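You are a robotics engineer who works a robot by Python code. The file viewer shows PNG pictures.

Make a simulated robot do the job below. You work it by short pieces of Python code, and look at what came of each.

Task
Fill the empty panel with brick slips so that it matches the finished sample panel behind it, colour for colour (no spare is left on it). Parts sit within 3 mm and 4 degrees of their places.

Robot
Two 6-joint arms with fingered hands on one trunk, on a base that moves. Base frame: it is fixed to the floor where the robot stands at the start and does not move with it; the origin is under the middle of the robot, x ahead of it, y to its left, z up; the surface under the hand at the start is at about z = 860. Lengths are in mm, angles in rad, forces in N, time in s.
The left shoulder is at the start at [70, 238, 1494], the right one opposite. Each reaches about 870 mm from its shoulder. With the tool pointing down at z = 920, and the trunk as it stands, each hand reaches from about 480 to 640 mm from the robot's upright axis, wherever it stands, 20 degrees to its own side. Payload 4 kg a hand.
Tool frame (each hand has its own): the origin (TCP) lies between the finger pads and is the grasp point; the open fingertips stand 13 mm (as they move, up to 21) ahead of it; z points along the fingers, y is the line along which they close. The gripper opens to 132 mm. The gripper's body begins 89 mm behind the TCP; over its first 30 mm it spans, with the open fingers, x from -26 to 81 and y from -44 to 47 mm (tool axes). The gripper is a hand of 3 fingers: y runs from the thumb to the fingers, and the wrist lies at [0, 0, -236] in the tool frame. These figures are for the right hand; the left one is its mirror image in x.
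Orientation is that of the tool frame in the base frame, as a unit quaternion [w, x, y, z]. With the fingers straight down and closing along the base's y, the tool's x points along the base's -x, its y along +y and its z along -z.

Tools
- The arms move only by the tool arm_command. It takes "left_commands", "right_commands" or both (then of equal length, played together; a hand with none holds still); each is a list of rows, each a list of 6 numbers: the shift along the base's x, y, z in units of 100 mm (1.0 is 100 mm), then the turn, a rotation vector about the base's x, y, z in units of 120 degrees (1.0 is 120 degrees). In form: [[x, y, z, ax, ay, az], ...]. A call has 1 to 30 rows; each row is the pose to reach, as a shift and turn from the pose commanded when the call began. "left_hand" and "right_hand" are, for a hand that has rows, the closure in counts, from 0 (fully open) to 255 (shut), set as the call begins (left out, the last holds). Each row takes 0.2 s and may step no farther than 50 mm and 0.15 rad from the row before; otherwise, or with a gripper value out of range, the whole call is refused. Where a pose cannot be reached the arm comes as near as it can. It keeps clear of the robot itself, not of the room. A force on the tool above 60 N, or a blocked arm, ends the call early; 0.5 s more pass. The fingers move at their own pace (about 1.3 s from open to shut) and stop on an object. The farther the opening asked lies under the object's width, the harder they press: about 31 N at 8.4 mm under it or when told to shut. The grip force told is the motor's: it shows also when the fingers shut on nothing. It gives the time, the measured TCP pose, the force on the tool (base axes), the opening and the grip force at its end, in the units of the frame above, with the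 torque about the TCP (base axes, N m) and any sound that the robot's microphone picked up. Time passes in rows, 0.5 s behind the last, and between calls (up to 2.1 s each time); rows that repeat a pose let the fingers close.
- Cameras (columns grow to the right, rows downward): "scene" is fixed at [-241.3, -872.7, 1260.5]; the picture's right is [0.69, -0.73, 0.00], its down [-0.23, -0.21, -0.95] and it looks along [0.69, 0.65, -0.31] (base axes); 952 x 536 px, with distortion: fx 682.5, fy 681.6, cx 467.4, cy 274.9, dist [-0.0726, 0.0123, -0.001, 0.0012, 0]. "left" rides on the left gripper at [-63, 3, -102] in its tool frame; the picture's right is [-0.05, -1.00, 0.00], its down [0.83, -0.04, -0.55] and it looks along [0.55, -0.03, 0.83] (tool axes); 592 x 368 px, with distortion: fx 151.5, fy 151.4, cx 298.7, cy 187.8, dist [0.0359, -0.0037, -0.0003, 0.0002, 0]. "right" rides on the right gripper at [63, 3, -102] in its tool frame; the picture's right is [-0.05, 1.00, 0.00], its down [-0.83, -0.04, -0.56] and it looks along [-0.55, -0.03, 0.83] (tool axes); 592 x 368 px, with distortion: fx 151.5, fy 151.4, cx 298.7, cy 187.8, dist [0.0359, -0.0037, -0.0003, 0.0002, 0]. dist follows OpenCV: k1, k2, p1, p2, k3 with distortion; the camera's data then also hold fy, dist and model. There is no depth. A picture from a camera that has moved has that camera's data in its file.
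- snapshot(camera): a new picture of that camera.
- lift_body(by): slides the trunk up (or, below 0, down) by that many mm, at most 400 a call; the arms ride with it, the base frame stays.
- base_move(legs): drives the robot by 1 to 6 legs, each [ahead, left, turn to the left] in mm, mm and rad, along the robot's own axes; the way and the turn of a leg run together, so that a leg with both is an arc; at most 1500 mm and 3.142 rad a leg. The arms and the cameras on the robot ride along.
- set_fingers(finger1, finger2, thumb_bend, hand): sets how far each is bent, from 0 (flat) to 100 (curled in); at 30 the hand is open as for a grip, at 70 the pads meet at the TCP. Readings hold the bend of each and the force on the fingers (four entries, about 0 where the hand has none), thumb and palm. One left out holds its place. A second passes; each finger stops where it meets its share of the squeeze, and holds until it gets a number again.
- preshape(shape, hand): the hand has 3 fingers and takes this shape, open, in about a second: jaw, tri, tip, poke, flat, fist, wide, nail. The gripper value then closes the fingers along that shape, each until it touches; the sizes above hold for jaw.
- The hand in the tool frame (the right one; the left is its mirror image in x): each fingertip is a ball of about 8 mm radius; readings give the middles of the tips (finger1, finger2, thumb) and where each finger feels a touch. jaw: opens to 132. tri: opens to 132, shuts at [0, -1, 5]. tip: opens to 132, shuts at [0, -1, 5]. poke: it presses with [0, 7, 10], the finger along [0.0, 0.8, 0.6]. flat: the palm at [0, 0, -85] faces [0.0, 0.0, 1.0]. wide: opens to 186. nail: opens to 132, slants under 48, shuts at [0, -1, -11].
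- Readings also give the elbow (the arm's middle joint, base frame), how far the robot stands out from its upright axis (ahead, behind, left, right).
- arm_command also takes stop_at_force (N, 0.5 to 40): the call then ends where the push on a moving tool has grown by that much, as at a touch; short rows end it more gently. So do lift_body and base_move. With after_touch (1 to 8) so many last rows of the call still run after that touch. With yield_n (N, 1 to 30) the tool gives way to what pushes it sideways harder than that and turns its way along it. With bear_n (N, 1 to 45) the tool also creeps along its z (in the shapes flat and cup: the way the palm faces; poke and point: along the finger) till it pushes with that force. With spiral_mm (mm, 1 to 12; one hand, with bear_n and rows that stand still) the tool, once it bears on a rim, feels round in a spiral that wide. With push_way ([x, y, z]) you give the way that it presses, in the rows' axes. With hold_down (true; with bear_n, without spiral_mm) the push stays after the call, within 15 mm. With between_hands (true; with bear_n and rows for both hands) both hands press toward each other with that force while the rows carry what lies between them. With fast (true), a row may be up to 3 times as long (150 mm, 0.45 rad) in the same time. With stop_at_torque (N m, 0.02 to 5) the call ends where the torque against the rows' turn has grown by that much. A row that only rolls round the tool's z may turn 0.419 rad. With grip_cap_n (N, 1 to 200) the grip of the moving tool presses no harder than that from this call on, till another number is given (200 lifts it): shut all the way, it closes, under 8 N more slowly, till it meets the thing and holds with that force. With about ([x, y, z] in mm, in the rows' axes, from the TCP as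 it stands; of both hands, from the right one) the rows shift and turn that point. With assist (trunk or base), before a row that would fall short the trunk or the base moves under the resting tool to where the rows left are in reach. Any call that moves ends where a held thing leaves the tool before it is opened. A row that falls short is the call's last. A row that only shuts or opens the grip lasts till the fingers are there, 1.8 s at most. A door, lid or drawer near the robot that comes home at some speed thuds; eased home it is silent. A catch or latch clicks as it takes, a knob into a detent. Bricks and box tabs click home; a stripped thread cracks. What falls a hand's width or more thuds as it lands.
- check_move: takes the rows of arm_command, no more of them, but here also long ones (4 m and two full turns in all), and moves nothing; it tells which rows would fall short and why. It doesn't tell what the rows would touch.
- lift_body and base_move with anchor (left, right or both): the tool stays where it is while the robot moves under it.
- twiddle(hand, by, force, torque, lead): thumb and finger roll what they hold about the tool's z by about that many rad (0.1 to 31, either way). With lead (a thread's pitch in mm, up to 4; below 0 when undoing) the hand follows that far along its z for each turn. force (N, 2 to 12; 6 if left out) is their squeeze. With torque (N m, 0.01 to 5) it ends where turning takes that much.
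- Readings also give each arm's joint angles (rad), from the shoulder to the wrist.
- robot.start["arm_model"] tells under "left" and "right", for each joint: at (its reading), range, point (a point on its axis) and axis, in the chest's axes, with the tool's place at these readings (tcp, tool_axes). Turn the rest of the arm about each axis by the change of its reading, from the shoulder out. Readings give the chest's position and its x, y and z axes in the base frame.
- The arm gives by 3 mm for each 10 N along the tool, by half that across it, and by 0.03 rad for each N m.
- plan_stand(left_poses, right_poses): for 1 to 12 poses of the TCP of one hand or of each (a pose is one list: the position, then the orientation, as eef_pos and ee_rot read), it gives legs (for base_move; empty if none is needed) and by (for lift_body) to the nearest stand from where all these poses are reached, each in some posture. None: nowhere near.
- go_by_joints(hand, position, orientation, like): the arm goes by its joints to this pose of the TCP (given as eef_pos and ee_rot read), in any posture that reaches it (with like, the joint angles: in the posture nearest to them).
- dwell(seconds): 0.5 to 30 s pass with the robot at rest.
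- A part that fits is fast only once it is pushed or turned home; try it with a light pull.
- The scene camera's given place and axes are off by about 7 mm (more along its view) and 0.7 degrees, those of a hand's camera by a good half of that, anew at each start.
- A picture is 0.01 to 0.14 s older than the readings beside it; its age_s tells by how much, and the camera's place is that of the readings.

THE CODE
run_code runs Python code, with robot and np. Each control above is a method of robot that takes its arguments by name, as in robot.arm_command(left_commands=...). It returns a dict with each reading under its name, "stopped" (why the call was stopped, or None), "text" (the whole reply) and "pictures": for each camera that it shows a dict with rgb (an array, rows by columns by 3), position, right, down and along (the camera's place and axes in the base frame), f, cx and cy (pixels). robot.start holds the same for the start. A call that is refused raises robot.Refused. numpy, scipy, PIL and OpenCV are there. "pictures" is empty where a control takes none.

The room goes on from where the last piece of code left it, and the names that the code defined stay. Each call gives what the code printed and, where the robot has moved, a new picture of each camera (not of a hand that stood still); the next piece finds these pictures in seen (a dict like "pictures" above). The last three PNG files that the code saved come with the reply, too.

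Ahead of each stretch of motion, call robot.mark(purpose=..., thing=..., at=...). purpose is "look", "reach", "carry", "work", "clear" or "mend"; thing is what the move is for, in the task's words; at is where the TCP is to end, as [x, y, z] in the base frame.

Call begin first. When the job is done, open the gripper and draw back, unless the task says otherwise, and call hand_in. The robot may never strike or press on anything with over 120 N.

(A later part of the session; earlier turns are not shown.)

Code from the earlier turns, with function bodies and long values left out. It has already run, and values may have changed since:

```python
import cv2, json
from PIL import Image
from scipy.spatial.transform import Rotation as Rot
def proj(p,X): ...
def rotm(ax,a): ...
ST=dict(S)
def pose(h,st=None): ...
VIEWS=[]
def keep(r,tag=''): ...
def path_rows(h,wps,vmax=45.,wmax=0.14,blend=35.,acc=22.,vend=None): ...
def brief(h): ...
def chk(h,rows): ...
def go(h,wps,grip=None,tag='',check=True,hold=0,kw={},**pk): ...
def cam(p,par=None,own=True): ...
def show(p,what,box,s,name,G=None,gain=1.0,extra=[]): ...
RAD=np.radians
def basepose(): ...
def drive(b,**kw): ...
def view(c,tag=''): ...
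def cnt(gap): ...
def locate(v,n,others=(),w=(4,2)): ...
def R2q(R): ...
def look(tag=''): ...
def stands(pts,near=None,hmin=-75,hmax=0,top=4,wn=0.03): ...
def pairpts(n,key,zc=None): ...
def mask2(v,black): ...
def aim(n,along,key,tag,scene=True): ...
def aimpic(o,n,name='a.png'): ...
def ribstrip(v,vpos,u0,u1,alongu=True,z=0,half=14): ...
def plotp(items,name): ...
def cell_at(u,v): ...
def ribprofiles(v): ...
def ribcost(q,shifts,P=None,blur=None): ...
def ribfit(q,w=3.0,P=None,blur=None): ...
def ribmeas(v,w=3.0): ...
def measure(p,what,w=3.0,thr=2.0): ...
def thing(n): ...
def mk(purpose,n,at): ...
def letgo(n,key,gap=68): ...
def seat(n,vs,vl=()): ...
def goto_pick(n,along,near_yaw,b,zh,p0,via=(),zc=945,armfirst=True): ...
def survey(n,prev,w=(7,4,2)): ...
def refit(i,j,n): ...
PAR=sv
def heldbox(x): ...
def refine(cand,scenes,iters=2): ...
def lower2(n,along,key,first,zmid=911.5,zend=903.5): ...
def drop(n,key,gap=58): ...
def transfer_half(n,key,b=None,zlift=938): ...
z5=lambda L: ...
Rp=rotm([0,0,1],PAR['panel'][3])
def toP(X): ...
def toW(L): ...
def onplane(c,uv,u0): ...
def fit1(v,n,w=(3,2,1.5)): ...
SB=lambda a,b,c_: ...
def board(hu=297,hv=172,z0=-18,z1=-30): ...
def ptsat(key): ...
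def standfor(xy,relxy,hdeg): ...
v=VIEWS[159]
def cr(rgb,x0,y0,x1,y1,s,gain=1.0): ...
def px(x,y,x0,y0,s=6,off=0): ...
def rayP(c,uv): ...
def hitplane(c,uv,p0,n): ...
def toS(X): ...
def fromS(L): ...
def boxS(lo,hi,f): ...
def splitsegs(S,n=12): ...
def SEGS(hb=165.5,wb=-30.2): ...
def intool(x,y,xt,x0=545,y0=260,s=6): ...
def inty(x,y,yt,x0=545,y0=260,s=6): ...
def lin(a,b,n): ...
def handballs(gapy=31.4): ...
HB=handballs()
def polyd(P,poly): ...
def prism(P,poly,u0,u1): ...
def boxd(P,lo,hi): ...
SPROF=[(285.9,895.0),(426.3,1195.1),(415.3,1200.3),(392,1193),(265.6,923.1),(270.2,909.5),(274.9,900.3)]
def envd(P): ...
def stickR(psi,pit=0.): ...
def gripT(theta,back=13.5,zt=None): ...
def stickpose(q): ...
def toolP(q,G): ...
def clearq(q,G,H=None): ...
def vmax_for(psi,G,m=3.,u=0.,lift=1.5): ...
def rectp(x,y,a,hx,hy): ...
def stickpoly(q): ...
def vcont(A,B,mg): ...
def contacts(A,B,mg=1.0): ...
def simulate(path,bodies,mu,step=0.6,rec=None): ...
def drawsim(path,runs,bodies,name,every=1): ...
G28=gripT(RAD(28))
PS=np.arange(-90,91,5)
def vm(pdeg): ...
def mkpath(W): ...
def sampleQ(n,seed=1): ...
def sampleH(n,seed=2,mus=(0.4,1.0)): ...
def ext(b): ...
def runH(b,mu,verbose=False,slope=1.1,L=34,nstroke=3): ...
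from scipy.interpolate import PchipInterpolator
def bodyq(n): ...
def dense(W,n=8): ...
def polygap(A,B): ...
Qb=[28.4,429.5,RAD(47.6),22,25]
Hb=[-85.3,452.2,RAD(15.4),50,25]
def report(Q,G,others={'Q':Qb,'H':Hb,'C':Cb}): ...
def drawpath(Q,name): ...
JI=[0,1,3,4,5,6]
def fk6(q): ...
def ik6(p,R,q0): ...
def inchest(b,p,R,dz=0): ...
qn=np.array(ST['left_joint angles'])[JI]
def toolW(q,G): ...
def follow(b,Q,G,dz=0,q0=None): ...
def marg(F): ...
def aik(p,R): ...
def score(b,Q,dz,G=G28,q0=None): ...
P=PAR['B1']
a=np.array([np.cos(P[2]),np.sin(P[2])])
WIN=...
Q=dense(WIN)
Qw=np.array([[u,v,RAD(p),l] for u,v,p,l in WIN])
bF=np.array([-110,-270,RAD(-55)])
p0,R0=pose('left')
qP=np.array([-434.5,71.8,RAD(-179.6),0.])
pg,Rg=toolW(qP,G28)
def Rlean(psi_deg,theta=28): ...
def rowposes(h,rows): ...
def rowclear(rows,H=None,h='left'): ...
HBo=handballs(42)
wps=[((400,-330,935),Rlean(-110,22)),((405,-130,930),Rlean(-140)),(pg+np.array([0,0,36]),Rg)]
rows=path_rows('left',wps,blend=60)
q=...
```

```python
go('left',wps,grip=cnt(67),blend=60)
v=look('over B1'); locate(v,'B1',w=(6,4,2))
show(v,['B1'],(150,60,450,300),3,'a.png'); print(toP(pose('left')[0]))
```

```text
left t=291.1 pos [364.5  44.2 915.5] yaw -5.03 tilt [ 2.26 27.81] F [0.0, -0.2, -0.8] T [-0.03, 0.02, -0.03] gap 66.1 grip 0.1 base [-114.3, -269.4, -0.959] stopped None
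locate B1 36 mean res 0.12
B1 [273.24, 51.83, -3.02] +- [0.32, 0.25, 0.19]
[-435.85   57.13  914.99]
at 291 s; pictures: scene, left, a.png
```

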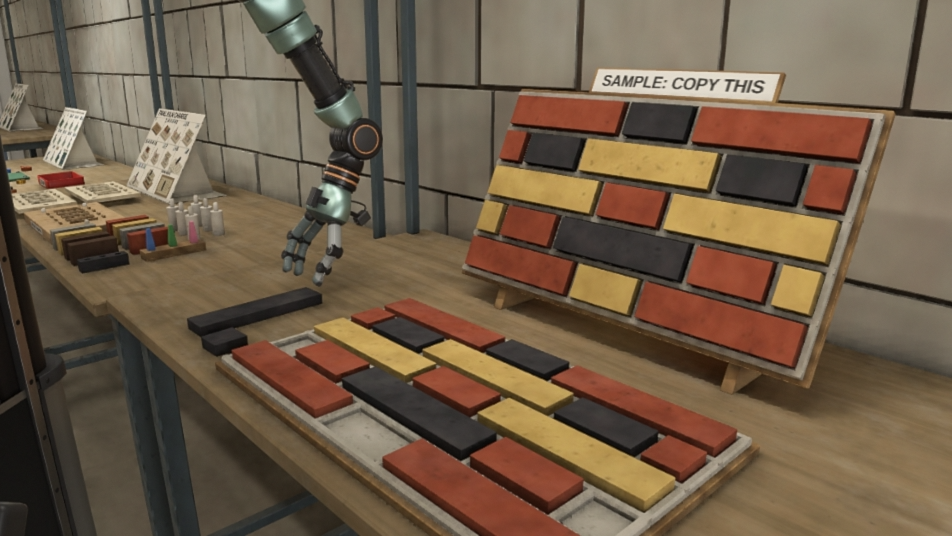

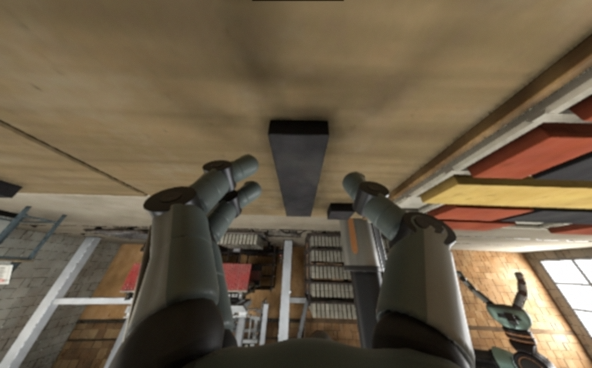

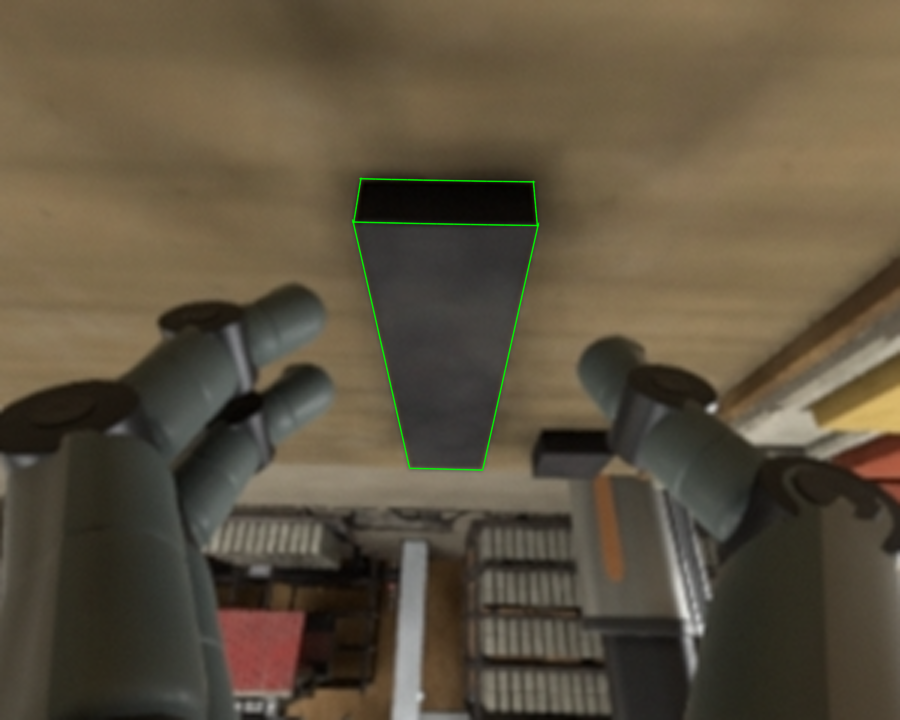

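```python
B1HOME=PAR['B1'].copy()
def farq():
    P=PAR['B1']; a=np.array([np.cos(P[2]),np.sin(P[2])]); r=toP(np.r_[P[:2]+106*a,0]); t=toP(np.r_[P[:2]-106*a,0]); ps=np.arctan2(t[0]-r[0],t[1]-r[1])
    return np.array([r[0],r[1],ps-2*np.pi*(ps>0),0.])
qP=farq(); qHOME=qP.copy(); print(qP,np.degrees(qP[2]))
pg,Rg=toolW(qP,G28)
go('left',[(pg+np.array([0,0,2.0]),Rg)],vmax=18,vend=5,kw={'stop_at_force':6})
v=look('at B1'); locate(v,'B1',w=(3,2))
qP=farq(); pg,Rg=toolW(qP,G28); p0,R0=pose('left'); print('to go',(pg-p0).round(2),np.degrees(Rot.from_matrix(Rg@R0.T).as_rotvec()).round(2), ST['left_fingertips'])
show(v,['B1'],(200,100,400,260),5,'a.png')
```

```text
[-439.81   71.23   -3.17    0.  ] -181.5179248722334
left t=292.9 pos [365.   45.6 881.4] yaw -2.81 tilt [ 1.26 27.87] F [0.1, 0.2, -0.7] T [-0.02, -0.01, -0.02] gap 66.1 grip 0.0 base [-114.3, -269.4, -0.959] stopped None
locate B1 34 mean res 0.36
B1 [274.67, 53.03, -3.07] +- [0.35, 0.36, 0.27]
to go [ 3.06  0.17 -1.99] [-0.09 -0.03 -0.24] [[-13.1, 40.7, 5.1], [12.1, 40.6, 4.9], [-0.2, -41.6, 4.5]]
at 293 s; pictures: scene, left, a.png
```

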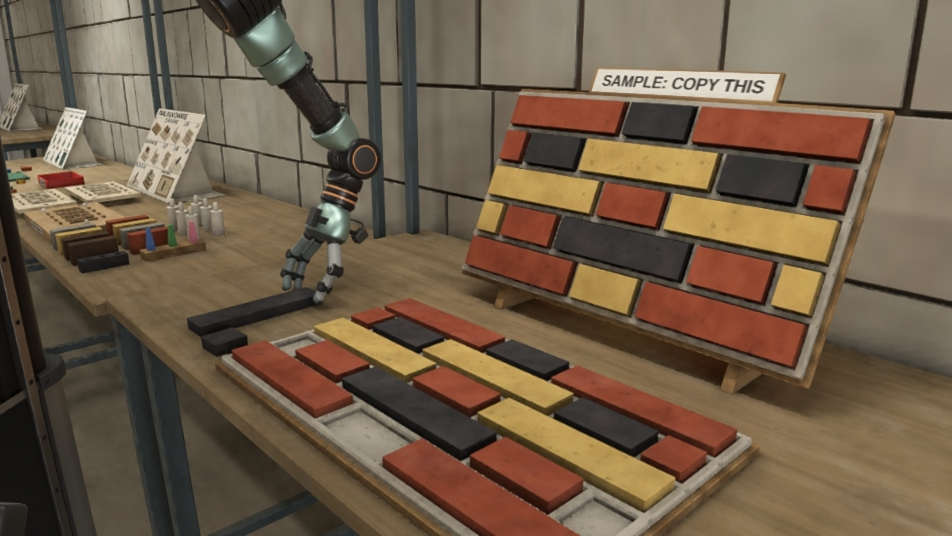

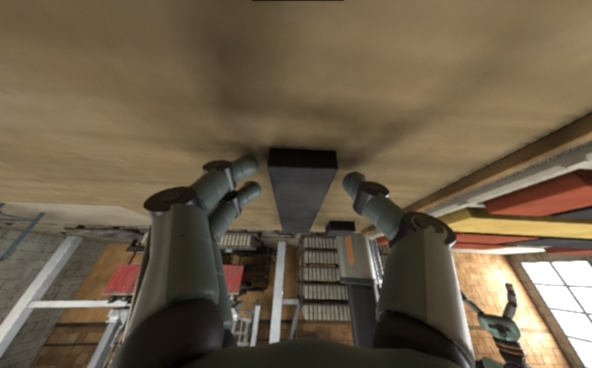

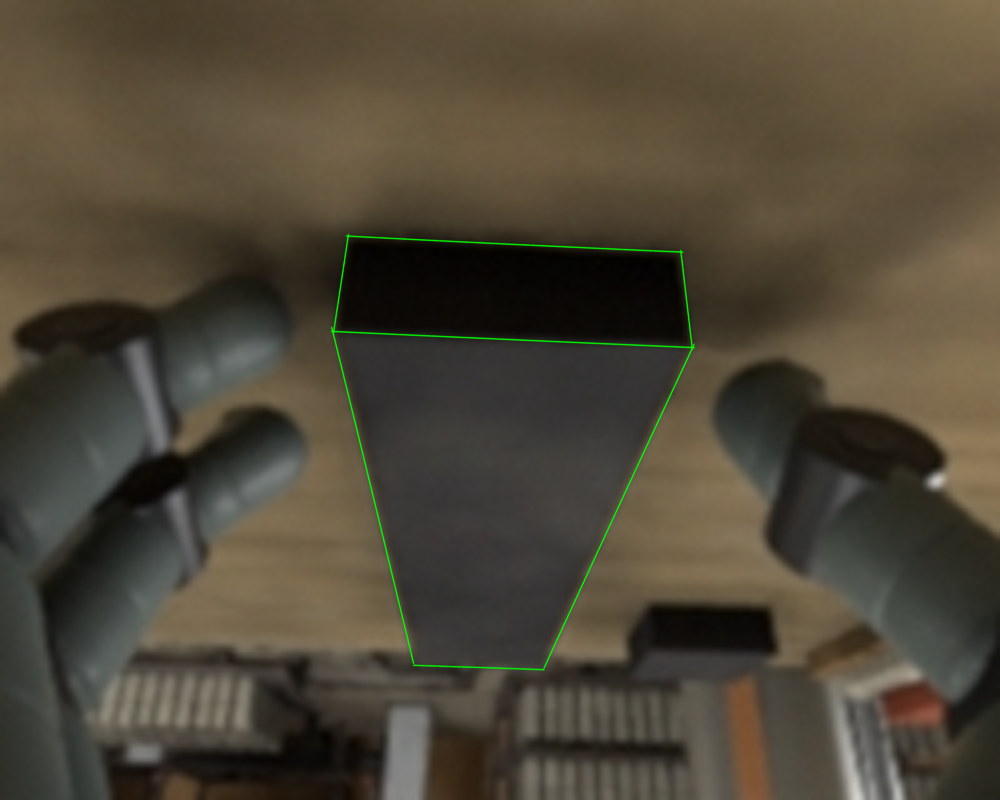

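```python
lib16=r'''
from scipy.optimize import least_squares
from scipy.ndimage import map_coordinates
import itertools
def boxedges(R,t,half,o):
    "visible edges of a box (middle t) seen from o"
    ol=(o-t)@R; E=[]
    for ax in range(3):
        a,b=[i for i in range(3) if i!=ax]
        for sa in (-1,1):
            for sb in (-1,1):
                fa,fb=sa*ol[a]>half[a],sb*ol[b]>half[b]
                if fa or fb:
                    p=np.zeros(3); p[a]=sa*half[a]; p[b]=sb*half[b]; q=p.copy(); p[ax]=-half[ax]; q[ax]=half[ax]; E.append((p,q,not(fa and fb)))
    return E
def ballhide(o,X,B):
    d=X-o; L=np.linalg.norm(d,axis=1); d=d/L[:,None]; w=B[:,:3]-o; s=d@w.T
    return ((((w*w).sum(1)[None]-s*s)<(B[:,3]+1.0)[None]**2)&(s>0)&(s<L[:,None]+5)).any(1)
def worldballs(v,fingers_only=True):
    st=v['st']; p=np.array(st['left_eef_pos']); R=Rot.from_quat(np.roll(st['left_ee_rot'],-1)).as_matrix()
    H=handballs(st['left_fingertips'][0][1]); H=H[:48] if fingers_only else H
    return np.c_[p+H[:,:3]@R.T,H[:,3]]
def samplehide(o,X):
    O=toP(o); P=toP(X); hid=np.zeros(len(X),bool)
    for vv_,zz_ in SPROF[:1]+SPROF[-3:]:
        f=(vv_-O[1])/(P[:,1]-O[1]+1e-9); hid|=(f>0)&(f<1)&(O[2]+f*(P[:,2]-O[2])>zz_-1.0)&(np.abs(O[0]+f*(P[:,0]-O[0]))<292)
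    return hid
def emeas(v,R,t,half,w=3.,thr=1.0,sp=3.,extra=None):
    c=cam(v); o=np.asarray(c['position'],float); img=v['rgb'].astype(np.float32); out=[]
    B=worldballs(v,v['cam']=='left')
    for p,q,sil in boxedges(R,t,half,o):
        a,b=proj(c,t+R@p),proj(c,t+R@q); n=int(np.linalg.norm(np.ravel(a)-np.ravel(b))/sp)
        if n<1: continue
        f=(np.arange(n)+0.5)/n; f=0.06+0.88*f; Lc=p+f[:,None]*(q-p); X=t+Lc@R.T
        ok=~ballhide(o,X,B)&~samplehide(o,X)
        if extra is not None: ok&=~extra(o,X)
        U_=proj(c,X); T_=proj(c,X+R@(q-p)*0.01)-U_; T_/=np.linalg.norm(T_,axis=1)[:,None]; N_=np.c_[-T_[:,1],T_[:,0]]
        s=np.arange(-w-1,w+1.01,0.25)
        for i in np.where(ok)[0]:
            if not(4<U_[i,0]<img.shape[1]-5 and 4<U_[i,1]<img.shape[0]-5): continue
            P=U_[i]+s[:,None,None]*N_[i]+np.array([-1,0,1.])[None,:,None]*T_[i]
            pr=np.stack([map_coordinates(img[...,k],[P[...,1],P[...,0]],order=1).mean(1) for k in range(3)],1)
            g=np.linalg.norm(pr[6:]-pr[:-6],axis=1)/1.5/1.732; k=g.argmax()
            if k<2 or k>len(g)-3 or g[k]<thr: continue
            ww=np.maximum(g-0.7*g[k],0)*(np.abs(np.arange(len(g))-k)<7); e=(ww*s[3:-3]).sum()/ww.sum()
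            out.append(np.r_[Lc[i],U_[i]+e*N_[i],N_[i],g[k]])
    return np.array(out).reshape(-1,8)
def efit(views,f,x0,sd,half,ws=(3,2,1.5),thr=1.0,sp=3.,extra=None,verbose=True):
    x=np.array(x0,float); x0=x.copy(); sd=np.array(sd,float)
    for w in ws:
        M=[emeas(v,*f(x),half,w,thr,sp,extra) for v in views]; cs=[cam(v) for v in views]
        def res(x):
            R,t=f(x); r=[((proj(c,t+m[:,:3]@R.T)-m[:,3:5])*m[:,5:7]).sum(1)/0.4 for c,m in zip(cs,M) if len(m)]
            return np.concatenate(r+[(x-x0)/sd])
        so=least_squares(res,x,loss='soft_l1',x_scale=sd); x=so.x
    r=res(x)[:-len(x)]*0.4; S=np.sqrt(np.diag(np.linalg.inv(so.jac.T@so.jac)))
    if verbose: print('fit n',[len(m) for m in M],'res',np.abs(r).mean().round(2) if len(r) else None,'x',x.round(2),'sd',S.round(2))
    return x,M
def stickf(x):
    "x = rear u, v, psi deg, z of rear bottom, pitch deg, roll deg"
    R=stickR(RAD(x[2]),RAD(x[4]))@rotm([1,0,0],RAD(x[5])); return Rp@R,toW(np.array([x[0],x[1],x[3]])+R@np.array([106,0,9.]))
HS=np.array([106,25,9.])
def drawboxes(v,boxes,box,s,name=None,gain=1.0,M=None,gamma=1.0):
    c=cam(v); x0,y0,x1,y1=box; im=cv2.resize(v['rgb'][y0:y1,x0:x1],None,fx=s,fy=s,interpolation=cv2.INTER_CUBIC).astype(float)
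    im=np.clip(255*(im*gain/255).clip(0)**gamma,0,255).astype(np.uint8); o=np.asarray(c['position'],float)
    def T(U_): return np.round(((U_-[x0,y0]+0.5)*s-0.5)*16).astype(np.int32)
    for R,t,half in boxes:
        for p,q,sil in boxedges(R,t,np.asarray(half,float),o):
            cv2.polylines(im,[T(proj(c,t+np.linspace(p,q,10)@R.T))],False,(0,255,0),1,cv2.LINE_AA,4)
    if M is not None:
        for m in M: cv2.circle(im,tuple(int(a) for a in T(m[3:5])),32,(0,255,255),-1,cv2.LINE_AA,4)
    if name: Image.fromarray(im).save(name)
    return im
def heldG(x):
    "tool in the stick's frame from a fitted stick pose"
    R,t=stickf(x); o=t-R@np.array([106,0,9.]); p0,R0=pose('left'); return R.T@(p0-o),R.T@R0
'''
exec(lib16)
x,M=efit([v],stickf,[qP[0],qP[1],np.degrees(qP[2]),859.9,0,0],[3,3,2,3,0.5,0.5],HS)
Gm=heldG(x); print(Gm[0],np.degrees(Rot.from_matrix(Gm[1]@G28[1].T).as_rotvec()))
print([(Gm[0]+Gm[1]@np.array(t)).round(1) for t in ST['left_fingertips']])
x2,M2=efit([VIEWS[v['id']-1]] if VIEWS[v['id']-1]['tag']=='over B1' else [vv for vv in VIEWS if vv['tag']=='over B1'],stickf,[qP[0],qP[1],np.degrees(qP[2]),859.9,0,0],[3,3,2,3,0.5,0.5],HS)
drawboxes(v,[(*stickf(x),HS)],(200,100,400,260),5,'a.png',M=M[0]);
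```

```text
fit n [106] res 0.25 x [-440.9    69.48 -181.41  857.62   -0.43   -0.19] sd [0.1  0.26 0.08 0.2  0.11 0.29]
[13.63  0.23 22.81] [0.1 0.4 0.3]
[array([  4.6, -40.5,  12.2]), array([ 26.8, -40.3,  24. ]), array([15.3, 41.8, 18.8])]
fit n [110] res 0.16 x [-439.82   69.64 -181.53  858.43   -0.26   -0.16] sd [0.11 0.27 0.07 0.31 0.11 0.35]
at 293 s; pictures: a.png
```

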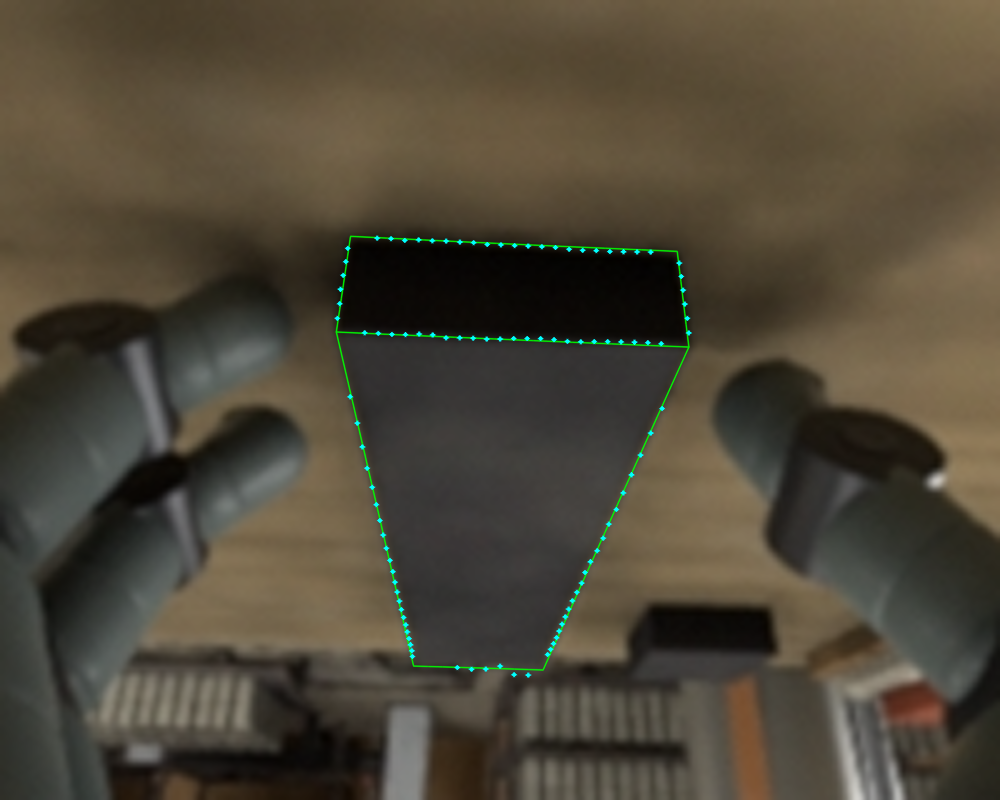

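```python
rows=[[0.008*k/3,0,-0.045*k/3,0,0,0] for k in (1,2,3)]
r=keep(robot.arm_command(left_commands=rows,stop_at_force=1.5)); brief('left'); print(ST['left_touch'] if 'left_touch' in r else None)
Fz=ST['left_force'][2]; up=0.006+0.003*max(Fz,0) if r['stopped'] or Fz>1 else 0.0
r=keep(robot.arm_command(left_commands=[[0,0,up,0,0,0]]*3,left_hand=cnt(39))); brief('left')
print(ST['left_finger forces'],ST['left_fingertips'],r.get('left_touch'))
v=look('held B1'); vs=view('scene','held B1')
x,M=efit([v],stickf,[qP[0],qP[1],np.degrees(qP[2]),859.9,0,0],[3,3,2,3,0.5,0.5],HS)
Gm=heldG(x); print(Gm[0],np.degrees(Rot.from_matrix(Gm[1]@G28[1].T).as_rotvec()))
print([(Gm[0]+Gm[1]@np.array(t)).round(1) for t in ST['left_fingertips']])
drawboxes(v,[(*stickf(x),HS)],(200,100,400,260),5,'a.png',M=M[0]);
```

```text
left t=294.0 pos [365.1  46.8 880.8] yaw -2.81 tilt [ 1.26 27.99] F [0.4, -0.2, 0.3] T [-0.02, 0.03, 0.01] gap 66.1 grip 0.0 base [-114.3, -269.4, -0.959] stopped stopped in row 3 (left hand): the force on the tool changed by as much as was asked; the commanded pose now lies on the row's line, as far along as the tool got
None
left t=295.5 pos [366.5  45.5 881.9] yaw -2.89 tilt [ 1.63 28.09] F [-0.6, -0.4, 3.9] T [0.16, 0.1, -0.03] gap 43.5 grip 18.7 base [-114.3, -269.4, -0.959] stopped None
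[11.3, 16.1, 0.1, 0.1, 19.0, 0.1] [[-12.0, 32.2, 6.0], [12.0, 27.2, 3.9], [-0.4, -29.3, 4.9]] [[-10.7, 25.9, 4.8], [11.1, 27.0, 11.0], [0.1, -23.5, 3.6]]
fit n [97] res 0.23 x [-439.93   69.99 -181.42  859.24   -0.32    1.34] sd [0.12 0.3  0.09 0.23 0.11 0.29]
[12.33  1.55 22.23] [-1.7   0.21  0.06]
[array([  4.6, -31. ,  12.3]), array([ 24.8, -25.6,  25.2]), array([14.2, 30.7, 16.8])]
at 296 s; pictures: scene, left, a.png
```

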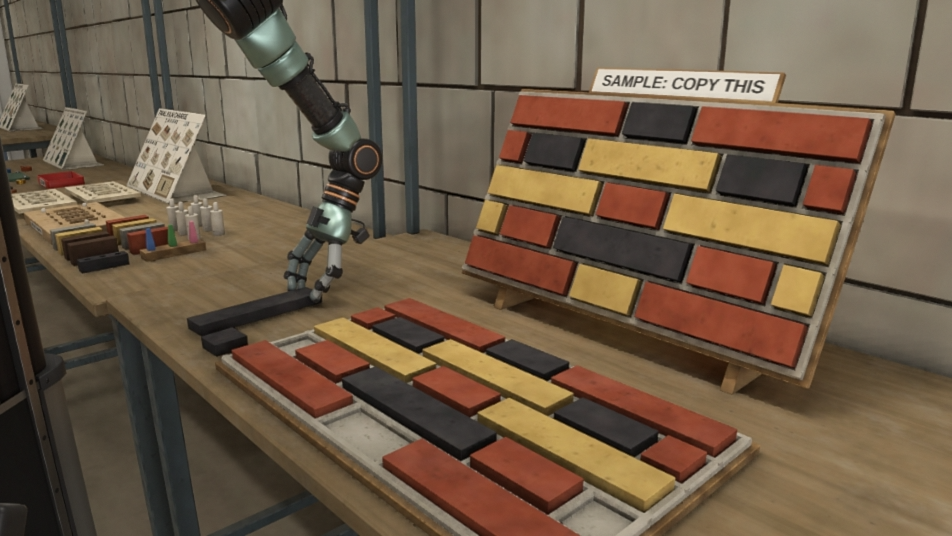

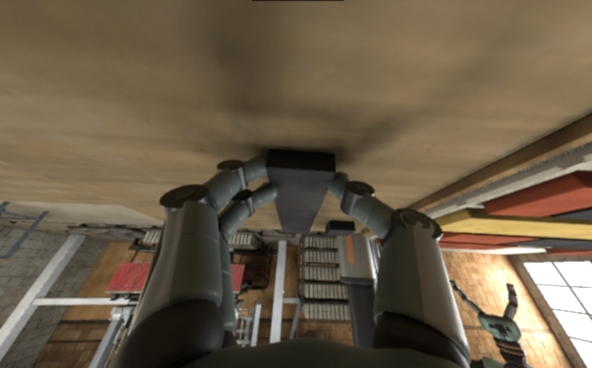

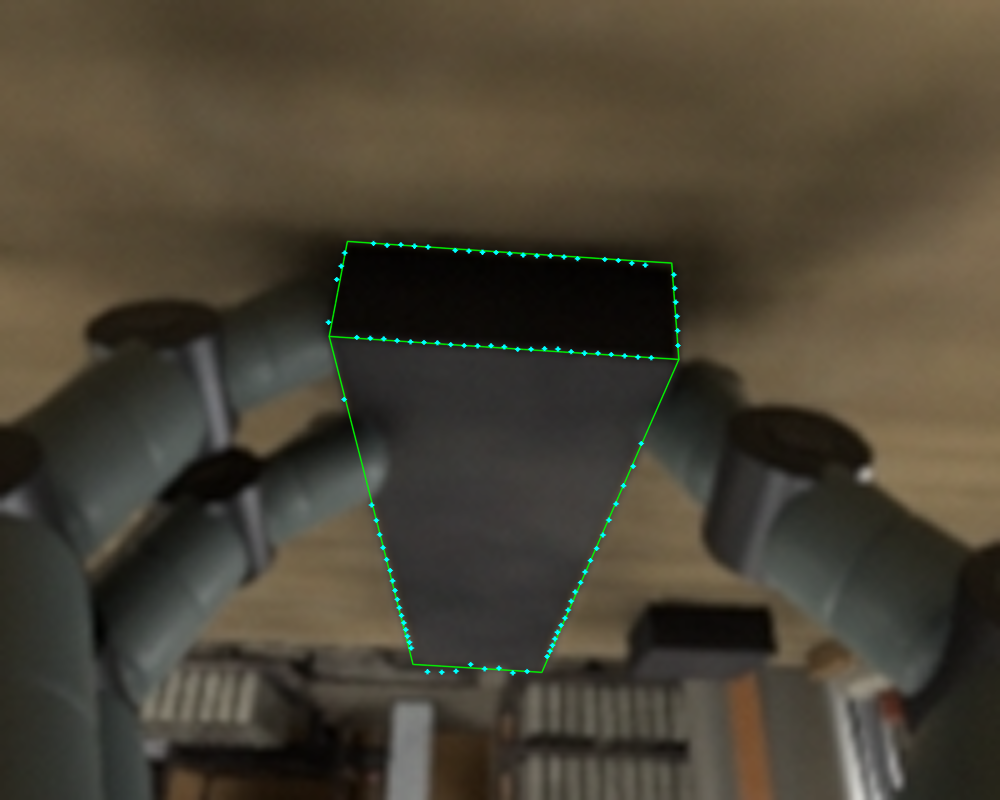

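```python
robot.mark(purpose='mend',thing='spare long black slip, to rake with',at=[366,46,878])
ay=Rg[:,1]; rv=ay*RAD(1.0)/RAD(120)
# sign check: which turn about the tool's y lessens the lean
Rt=Rot.from_rotvec(ay*RAD(1.0)).as_matrix()@pose('left')[1]; sg=1 if -Rt[2,2]>-pose('left')[1][2,2] else -1
rv=rv*sg
r=keep(robot.arm_command(left_commands=[[0,0,0,*rv]],left_hand=cnt(60))); brief('left')
rows=[[0.0,0.0,-0.02*k,0,0,0] for k in (1,2,3,4)]
r=keep(robot.arm_command(left_commands=rows,stop_at_force=3.5)); brief('left'); print(r.get('left_touch'),ST['left_finger forces'])
v=look('at B1 low')
x,M=efit([v],stickf,[qP[0],qP[1],np.degrees(qP[2]),859.9,0,0],[3,3,2,3,0.5,0.5],HS)
Gm=heldG(x); print(Gm[0],np.degrees(Rot.from_matrix(Gm[1]@G28[1].T).as_rotvec()))
print([(Gm[0]+Gm[1]@np.array(t)).round(1) for t in ST['left_fingertips']])
```

```text
left t=296.4 pos [366.2  47.1 880.9] yaw -2.95 tilt [ 1.39 27.15] F [-0.3, 0.6, -0.3] T [0.0, -0.01, 0.01] gap 54.9 grip 0.1 base [-114.3, -269.5, -0.959] stopped None
left t=297.4 pos [366.3  46.3 881.1] yaw -2.95 tilt [ 1.39 27.04] F [-0.4, 0.1, 1.5] T [0.06, -0.01, 0.01] gap 60.7 grip 0.2 base [-114.3, -269.4, -0.959] stopped stopped in row 3 (left hand): the force on the tool changed by as much as was asked; the commanded pose now lies on the row's line, as far along as the tool got
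[[-15.8, 38.7, 14.1], None, None] [1.4, 0.1, 0.0, 0.0, 0.0, 0.0]
fit n [107] res 0.24 x [-439.75   70.19 -181.6   859.63   -0.2    -0.34] sd [0.1  0.26 0.08 0.2  0.11 0.29]
[12.38 -0.21 21.29] [0.2  1.1  0.08]
[array([  4.1, -38.4,  10.4]), array([ 25.2, -38.3,  21.9]), array([13.9, 39.2, 17.6])]
at 297 s; pictures: scene, left
```

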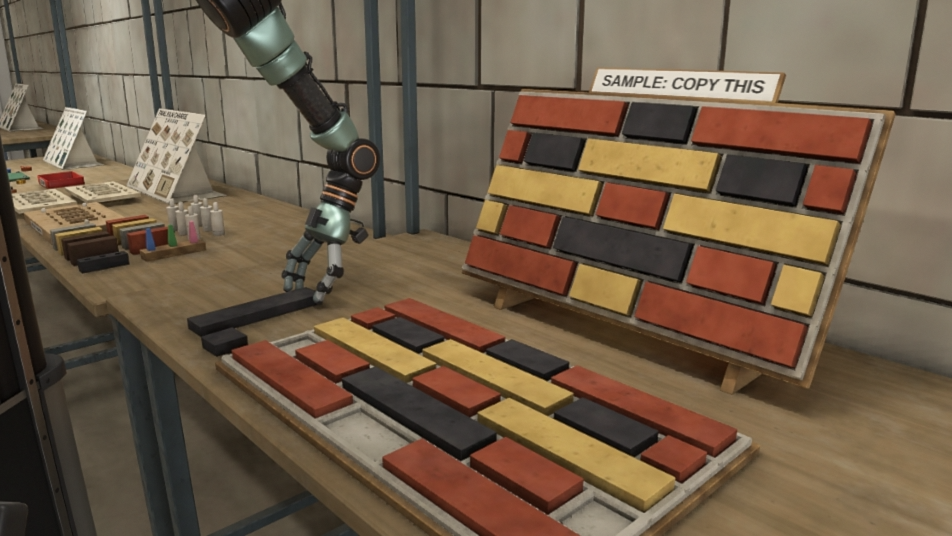

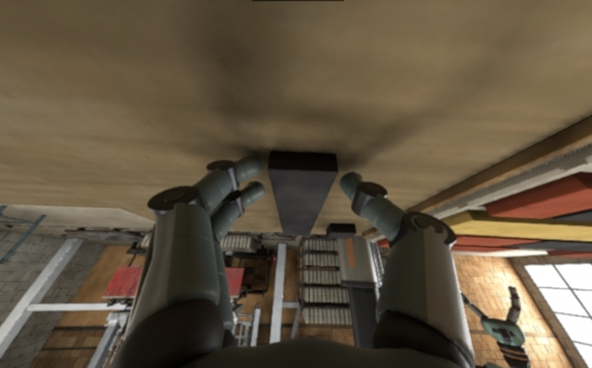

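```python
p0,R0=pose('left'); ab=R0@np.array(ST['left_fingertips'][0])
rv5=rv*5.0; sh=np.array([-0.005,0,0])
r=keep(robot.arm_command(left_commands=[[*(sh/2),*(rv5/2)],[*sh,*rv5]],about=ab.tolist())); brief('left'); print(r.get('left_touch'),ST['left_finger forces'])
v=look('at B1 low')
x,M=efit([v],stickf,[qP[0],qP[1],np.degrees(qP[2]),859.9,0,0],[3,3,2,3,0.5,0.5],HS)
Gm=heldG(x); tips=[(Gm[0]+Gm[1]@np.array(t)).round(1) for t in ST['left_fingertips']]; print(tips)
dzc=-0.01*np.clip(tips[0][2]-10.2,0,2)
if tips[1][2]+100*dzc<20.6:
    r=keep(robot.arm_command(left_commands=[[0,0,dzc,0,0,0]]*3,left_hand=cnt(39))); brief('left')
    print(ST['left_finger forces'],ST['left_fingertips'],r.get('left_touch'))
    v=look('held B1')
    x,M=efit([v],stickf,[qP[0],qP[1],np.degrees(qP[2]),859.9,0,0],[3,3,2,3,0.5,0.5],HS)
    Gm=heldG(x); print(Gm[0],[(Gm[0]+Gm[1]@np.array(t)).round(1) for t in ST['left_fingertips']])
drawboxes(v,[(*stickf(x),HS)],(200,100,400,260),5,'a.png',M=M[0]);
```

```text
left t=298.2 pos [365.6  46.  880.5] yaw -2.92 tilt [ 1.13 21.76] F [-0.8, -0.4, 0.2] T [-0.02, 0.0, 0.01] gap 60.2 grip 0.0 base [-114.3, -269.4, -0.959] stopped None
None [0.1, 0.0, 0.1, 0.0, 0.0, 0.0]
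fit n [116] res 0.19 x [-440.04   71.43 -181.58  859.17   -0.01   -0.42] sd [0.1  0.23 0.06 0.22 0.08 0.32]
[array([  5.4, -37. ,  10.8]), array([ 27.5, -36.9,  20.4]), array([16. , 40.6, 17.1])]
left t=299.9 pos [364.   45.9 878.9] yaw -3.19 tilt [ 1.42 21.88] F [-0.3, -0.2, 0.1] T [0.04, 0.01, 0.0] gap 45.0 grip 23.9 base [-114.3, -269.4, -0.959] stopped None
[12.4, 12.1, 0.0, 0.0, 24.3, 0.0] [[-11.7, 31.5, 5.8], [11.7, 30.8, 4.8], [0.2, -30.4, 2.9]] [[-11.5, 26.0, 5.9], [11.0, 25.6, 6.4], [0.3, -23.8, 2.3]]
fit n [109] res 0.2 x [-441.29   70.54 -181.49  859.06   -0.11   -0.6 ] sd [0.12 0.26 0.07 0.25 0.09 0.36]
[14.25  0.63 20.21] [array([  5.5, -30.8,  10.3]), array([ 26.9, -30.2,  20. ]), array([15.5, 31. , 17.7])]
at 300 s; pictures: scene, left, a.png
```

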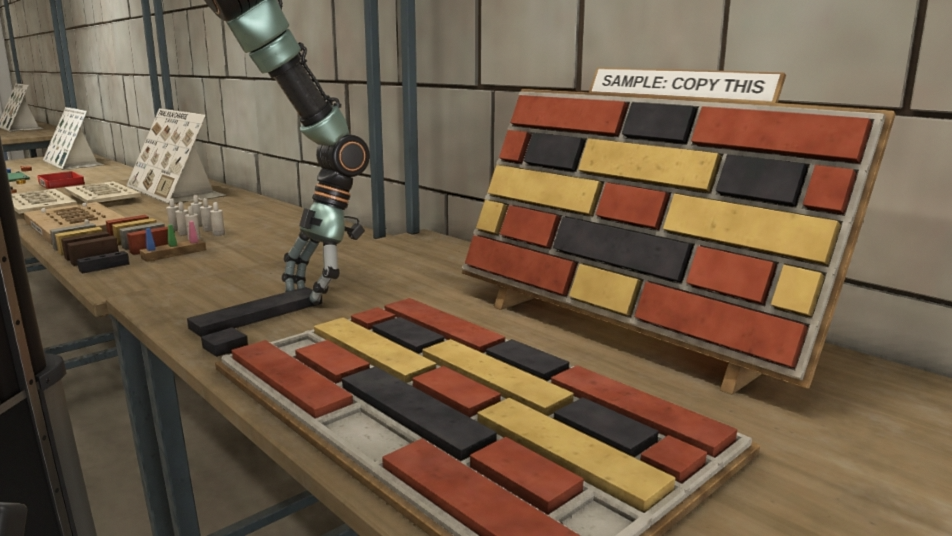

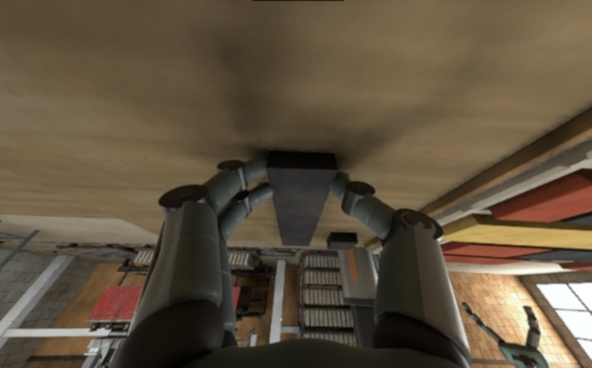

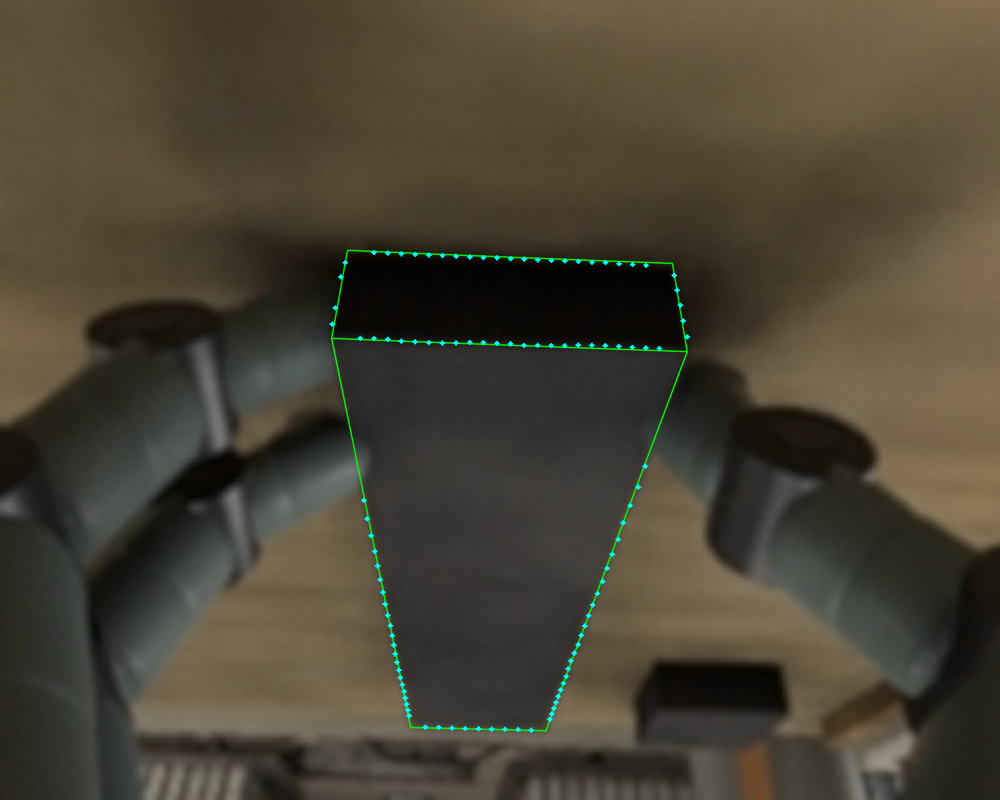

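```python
lib17=r'''
def curq(G):
    p,R=pose('left'); Rs_=Rp.T@R@G[1].T; o=toP(p)-Rs_@G[0]; a=Rs_[:,0]; ps=np.arctan2(a[0],a[1]); ps-=2*np.pi*(ps>RAD(120))
    return np.array([o[0],o[1],ps,o[2]-859.9]),-np.degrees(np.arcsin(a[2]))
def qdeg(q): return [round(float(x),1) for x in (q[0],q[1],np.degrees(q[2]),q[3])]
def spath(W,G,step=20,smooth=True,ease=True):
    q0,_=curq(G); W=np.array(W,float); W[:,2]=np.radians(W[:,2]); W=np.vstack([q0,W])
    seg=np.sqrt((np.diff(W[:,:2],axis=0)**2).sum(1)+(170*np.diff(W[:,2]))**2+np.diff(W[:,3])**2)+1e-3; d=np.r_[0,np.cumsum(seg)]
    if smooth:
        n=int(np.ceil(d[-1]/step))+(2 if ease else 0); w=np.ones(n)
        if ease and n>3: w[[0,-1]]=0.35; w[[1,-2]]=0.75
        return PchipInterpolator(d,W)(np.cumsum(w)/w.sum()*d[-1])
    out=[]
    for i in range(len(seg)):
        n=int(np.ceil(seg[i]/step)); out+=[W[i]+(W[i+1]-W[i])*k/n for k in range(1,n+1)]
    return np.array(out)
def srows(Q,G):
    p0,R0=pose('left'); rows=[]
    for q in Q:
        q=q.copy(); q[3]=max(q[3],0); p,R=toolW(q,G); rows.append(np.r_[(p-p0)/100,Rot.from_matrix(R@R0.T).as_rotvec()/RAD(120)])
    return np.array(rows)
def srun(W,G,step=20,smooth=True,ease=True,dry=False,others=None,**kw):
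    Q=spath(W,G,step,smooth,ease); rows=srows(Q,G); t=chk('left',rows[:30])
    if dry or 'every row is in reach' not in t:
        print(len(rows),t); report(dense([qdeg(curq(G)[0])]+[qdeg(q) for q in Q],3),G,others or {})
        if not dry: raise Exception('short')
        return
    r=keep(robot.arm_command(left_commands=rows.tolist(),**kw)); q,pit=curq(G)
    print('t',round(ST['t'],1),'stick',qdeg(q),'pitch',round(pit,2),'F',(np.array(ST['left_force'])@Rp).round(1),'T',(np.array(ST['left_torque'])@Rp).round(2),'fingers',ST['left_finger forces'],r['stopped'])
    if 'ound' in r['text'] or 'thud' in r['text'] or 'click' in r['text']: print(r['text'][-300:])
    return r
def sfit(v,G,show_=True):
    q,pit=curq(G); x,M=efit([v],stickf,[q[0],q[1],np.degrees(q[2]),859.9+q[3],pit,0],[2,2,2,2,2,1],HS,ws=(4,2.5,1.5))
    Gm=heldG(x); print(' in hand',Gm[0].round(1),'turn',np.degrees(Rot.from_matrix(Gm[1]@G[1].T).as_rotvec()).round(2),'tips',[(Gm[0]+Gm[1]@np.array(t)).round(1).tolist() for t in ST['left_fingertips']],'tip z',round(x[3]-212*np.sin(RAD(x[4])),1))
    return x,M[0]
'''
exec(lib17)
GS=(np.array([14.6,0.6,19.4]),gripT(RAD(21.9))[1]); print(curq(GS))
VM=np.array([vmax_for(RAD(p),GS) for p in PS]); print([(p,round(vm(p))) for p in (-60,-45,-30,-20,-10,-5,0,5,10,20,30,45,60)])
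WIN=[(-415,150,-160,14),(-365,186,-130,32),(-290,188,-98,40),(-200,187,-84,40),(-80,187,-81,40),(25,187,-78,38),(92,188,-58,26),(120,187,-36,15),(120,186,-15,6),(98,196,0,2)]
report(dense([qdeg(curq(GS)[0])]+WIN,4),GS)
srun(WIN[:3],GS,step=24,dry=True)
```

```text
(array([-441.18,   70.9 ,   -3.17,   -0.04]), np.float64(-0.09789868104021976))
[(-60, 201), (-45, 207), (-30, 216), (-20, 224), (-10, 231), (-5, 235), (0, 240), (5, 244), (10, 242), (20, 233), (30, 224), (45, 213), (60, 204)]
   h_sample (14.5, [87.0, 188.0, -61.0, 28.0])
   h_panel (13.1, [109.0, 188.0, -49.0, 21.0])
   s_sample (7.8, [107.0, 188.0, -50.0, 22.0])
   s_foot (19.7, [8.0, 187.0, -79.0, 39.0])
   s_panel (6.9, [120.0, 187.0, -37.0, 15.0])
   Q (np.float64(14.0), [120.0, 187.0, -30.0, 12.0])
   C (np.float64(36.3), [-441.0, 71.0, -182.0, 0.0])
17 every row is in reach
   h_sample (23.2, [-290.0, 188.0, -98.0, 40.0])
   h_panel (28.7, [-290.0, 188.0, -98.0, 40.0])
   s_panel (19.7, [-290.0, 188.0, -98.0, 40.0])
at 300 s; pictures: scene
```

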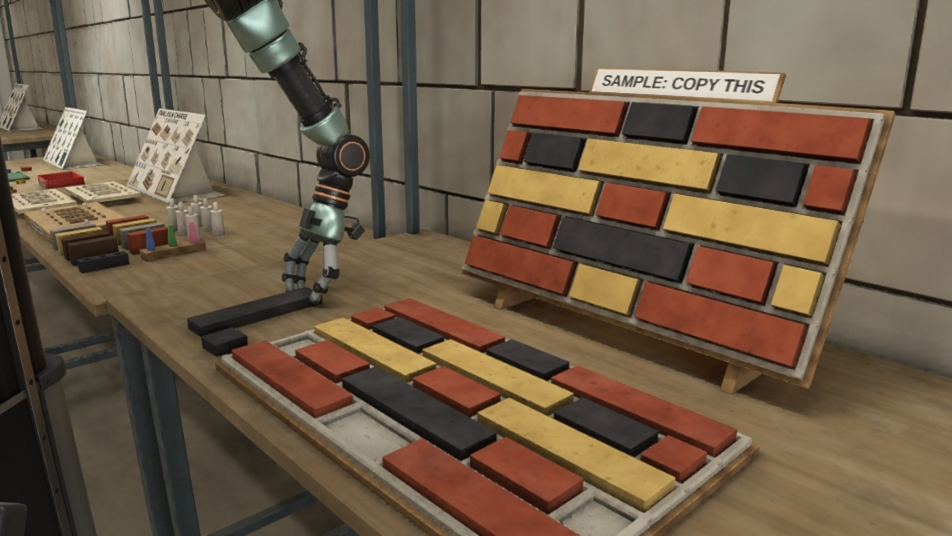

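```python
pe=toolW(np.array([98,196,0,2.]),GS)[0]
robot.mark(purpose='carry',thing='spare long black slip, to rake with',at=[int(x) for x in pe])
srun(WIN[:3],GS,step=22,left_hand=cnt(33))
v=look('stick 1'); x,M=sfit(v,GS)
drawboxes(v,[(*stickf(x),HS)],(200,100,400,260),5,'a.png',M=M);
```

```text
t 304.5 stick [-288.5, 189.9, -98.4, 41.1] pitch 10.93 F [ 1.7 -1.7 -2.5] T [0.03 0.05 0.13] fingers [14.5, 13.6, 0.0, 0.1, 29.2, 0.1] None
fit n [97] res 0.2 x [-288.36  189.77  -99.28  899.48   10.69    0.79] sd [0.2  0.13 0.07 0.32 0.1  0.37]
 in hand [14.5  0.8 20.1] turn [-0.59  0.05 -0.8 ] tips [[5.4, -30.7, 10.7], [27.0, -28.9, 20.0], [16.2, 31.1, 17.2]] tip z 860.2
at 305 s; pictures: scene, left, a.png
```

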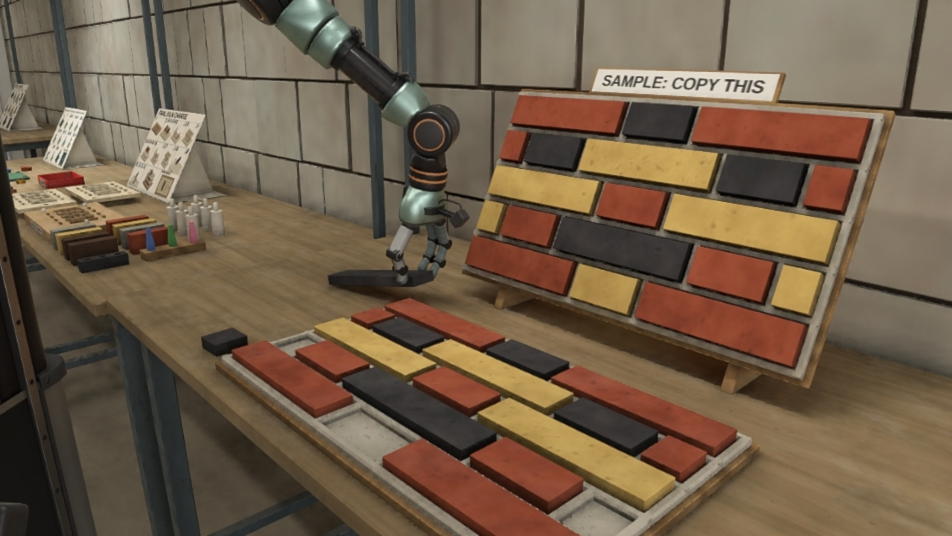

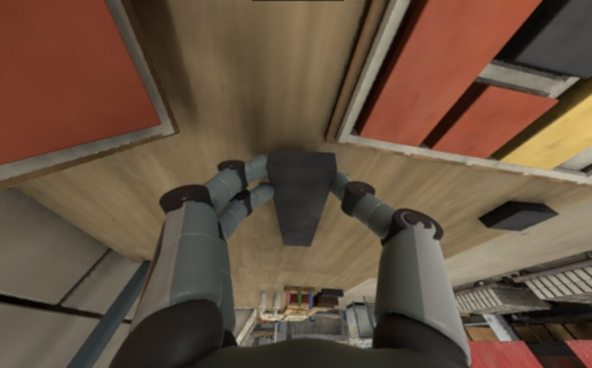

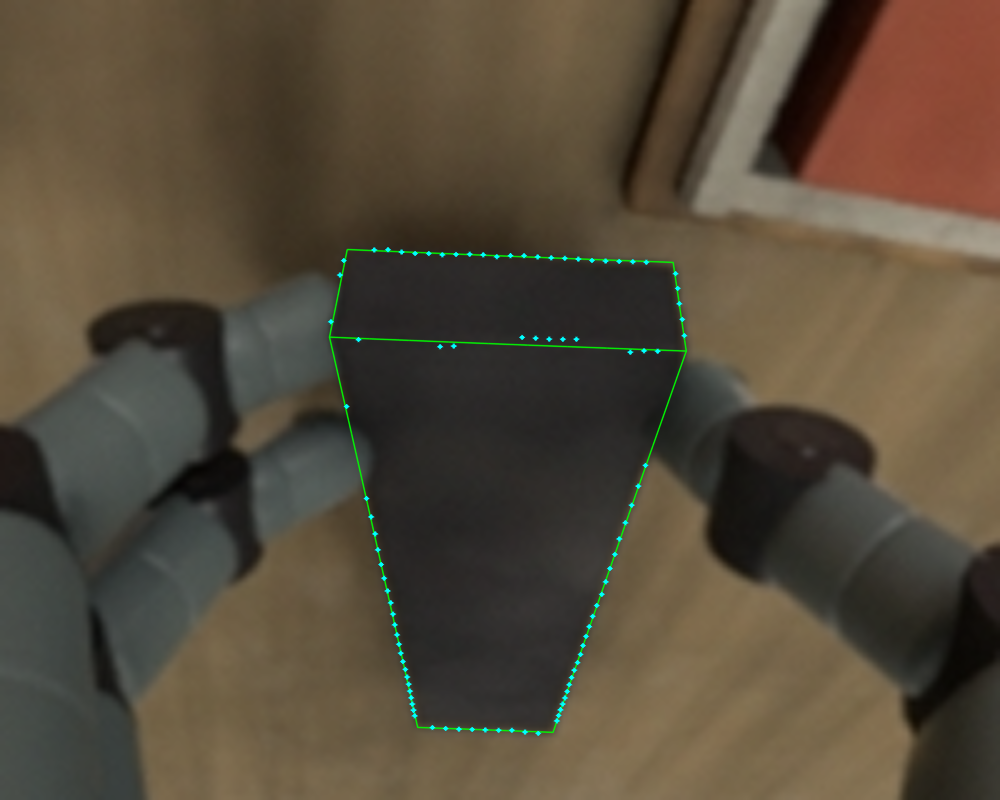

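```python
GS=(np.array([14.6,0.8,19.4]),rotm([0,0,1],RAD(-0.6))@gripT(RAD(21.9))[1])
srun(WIN[3:7],GS,step=20,dry=True)
srun(WIN[3:7],GS,step=20)
v=look('stick 2'); x,M=sfit(v,GS)
def ybox(b,layer=0): return (Rp@rotm([0,0,1],b[2]),toW(np.array([b[0],b[1],868.9+18*layer])),np.array([b[3],b[4],9.]))
drawboxes(v,[(*stickf(x),HS),ybox(Qb),ybox(Hb)],(60,100,360,300),4,'a.png',gain=1.3);
```

```text
23 every row is in reach
   h_sample (15.0, [89.0, 188.0, -60.0, 27.0])
   h_panel (13.2, [66.0, 187.0, -69.0, 33.0])
   s_sample (8.6, [92.0, 188.0, -58.0, 26.0])
   s_foot (19.8, [10.0, 187.0, -79.0, 39.0])
   s_panel (8.7, [92.0, 188.0, -58.0, 26.0])
t 310.4 stick [92.2, 187.5, -57.7, 24.5] pitch 7.31 F [-0.1 -1.4 -1.1] T [0.03 0.11 0.15] fingers [14.3, 13.7, 0.1, 0.0, 29.1, 0.0] None
fit n [104] res 0.2 x [ 90.73 186.25 -58.14 882.76   6.28   2.08] sd [0.22 0.14 0.08 0.28 0.11 0.34]
 in hand [14.4  0.9 20.4] turn [-2.03  1.03 -0.46] tips [[4.9, -30.8, 12.0], [26.7, -28.8, 20.9], [16.1, 31.1, 16.7]] tip z 859.6
at 310 s; pictures: scene, left, a.png
```

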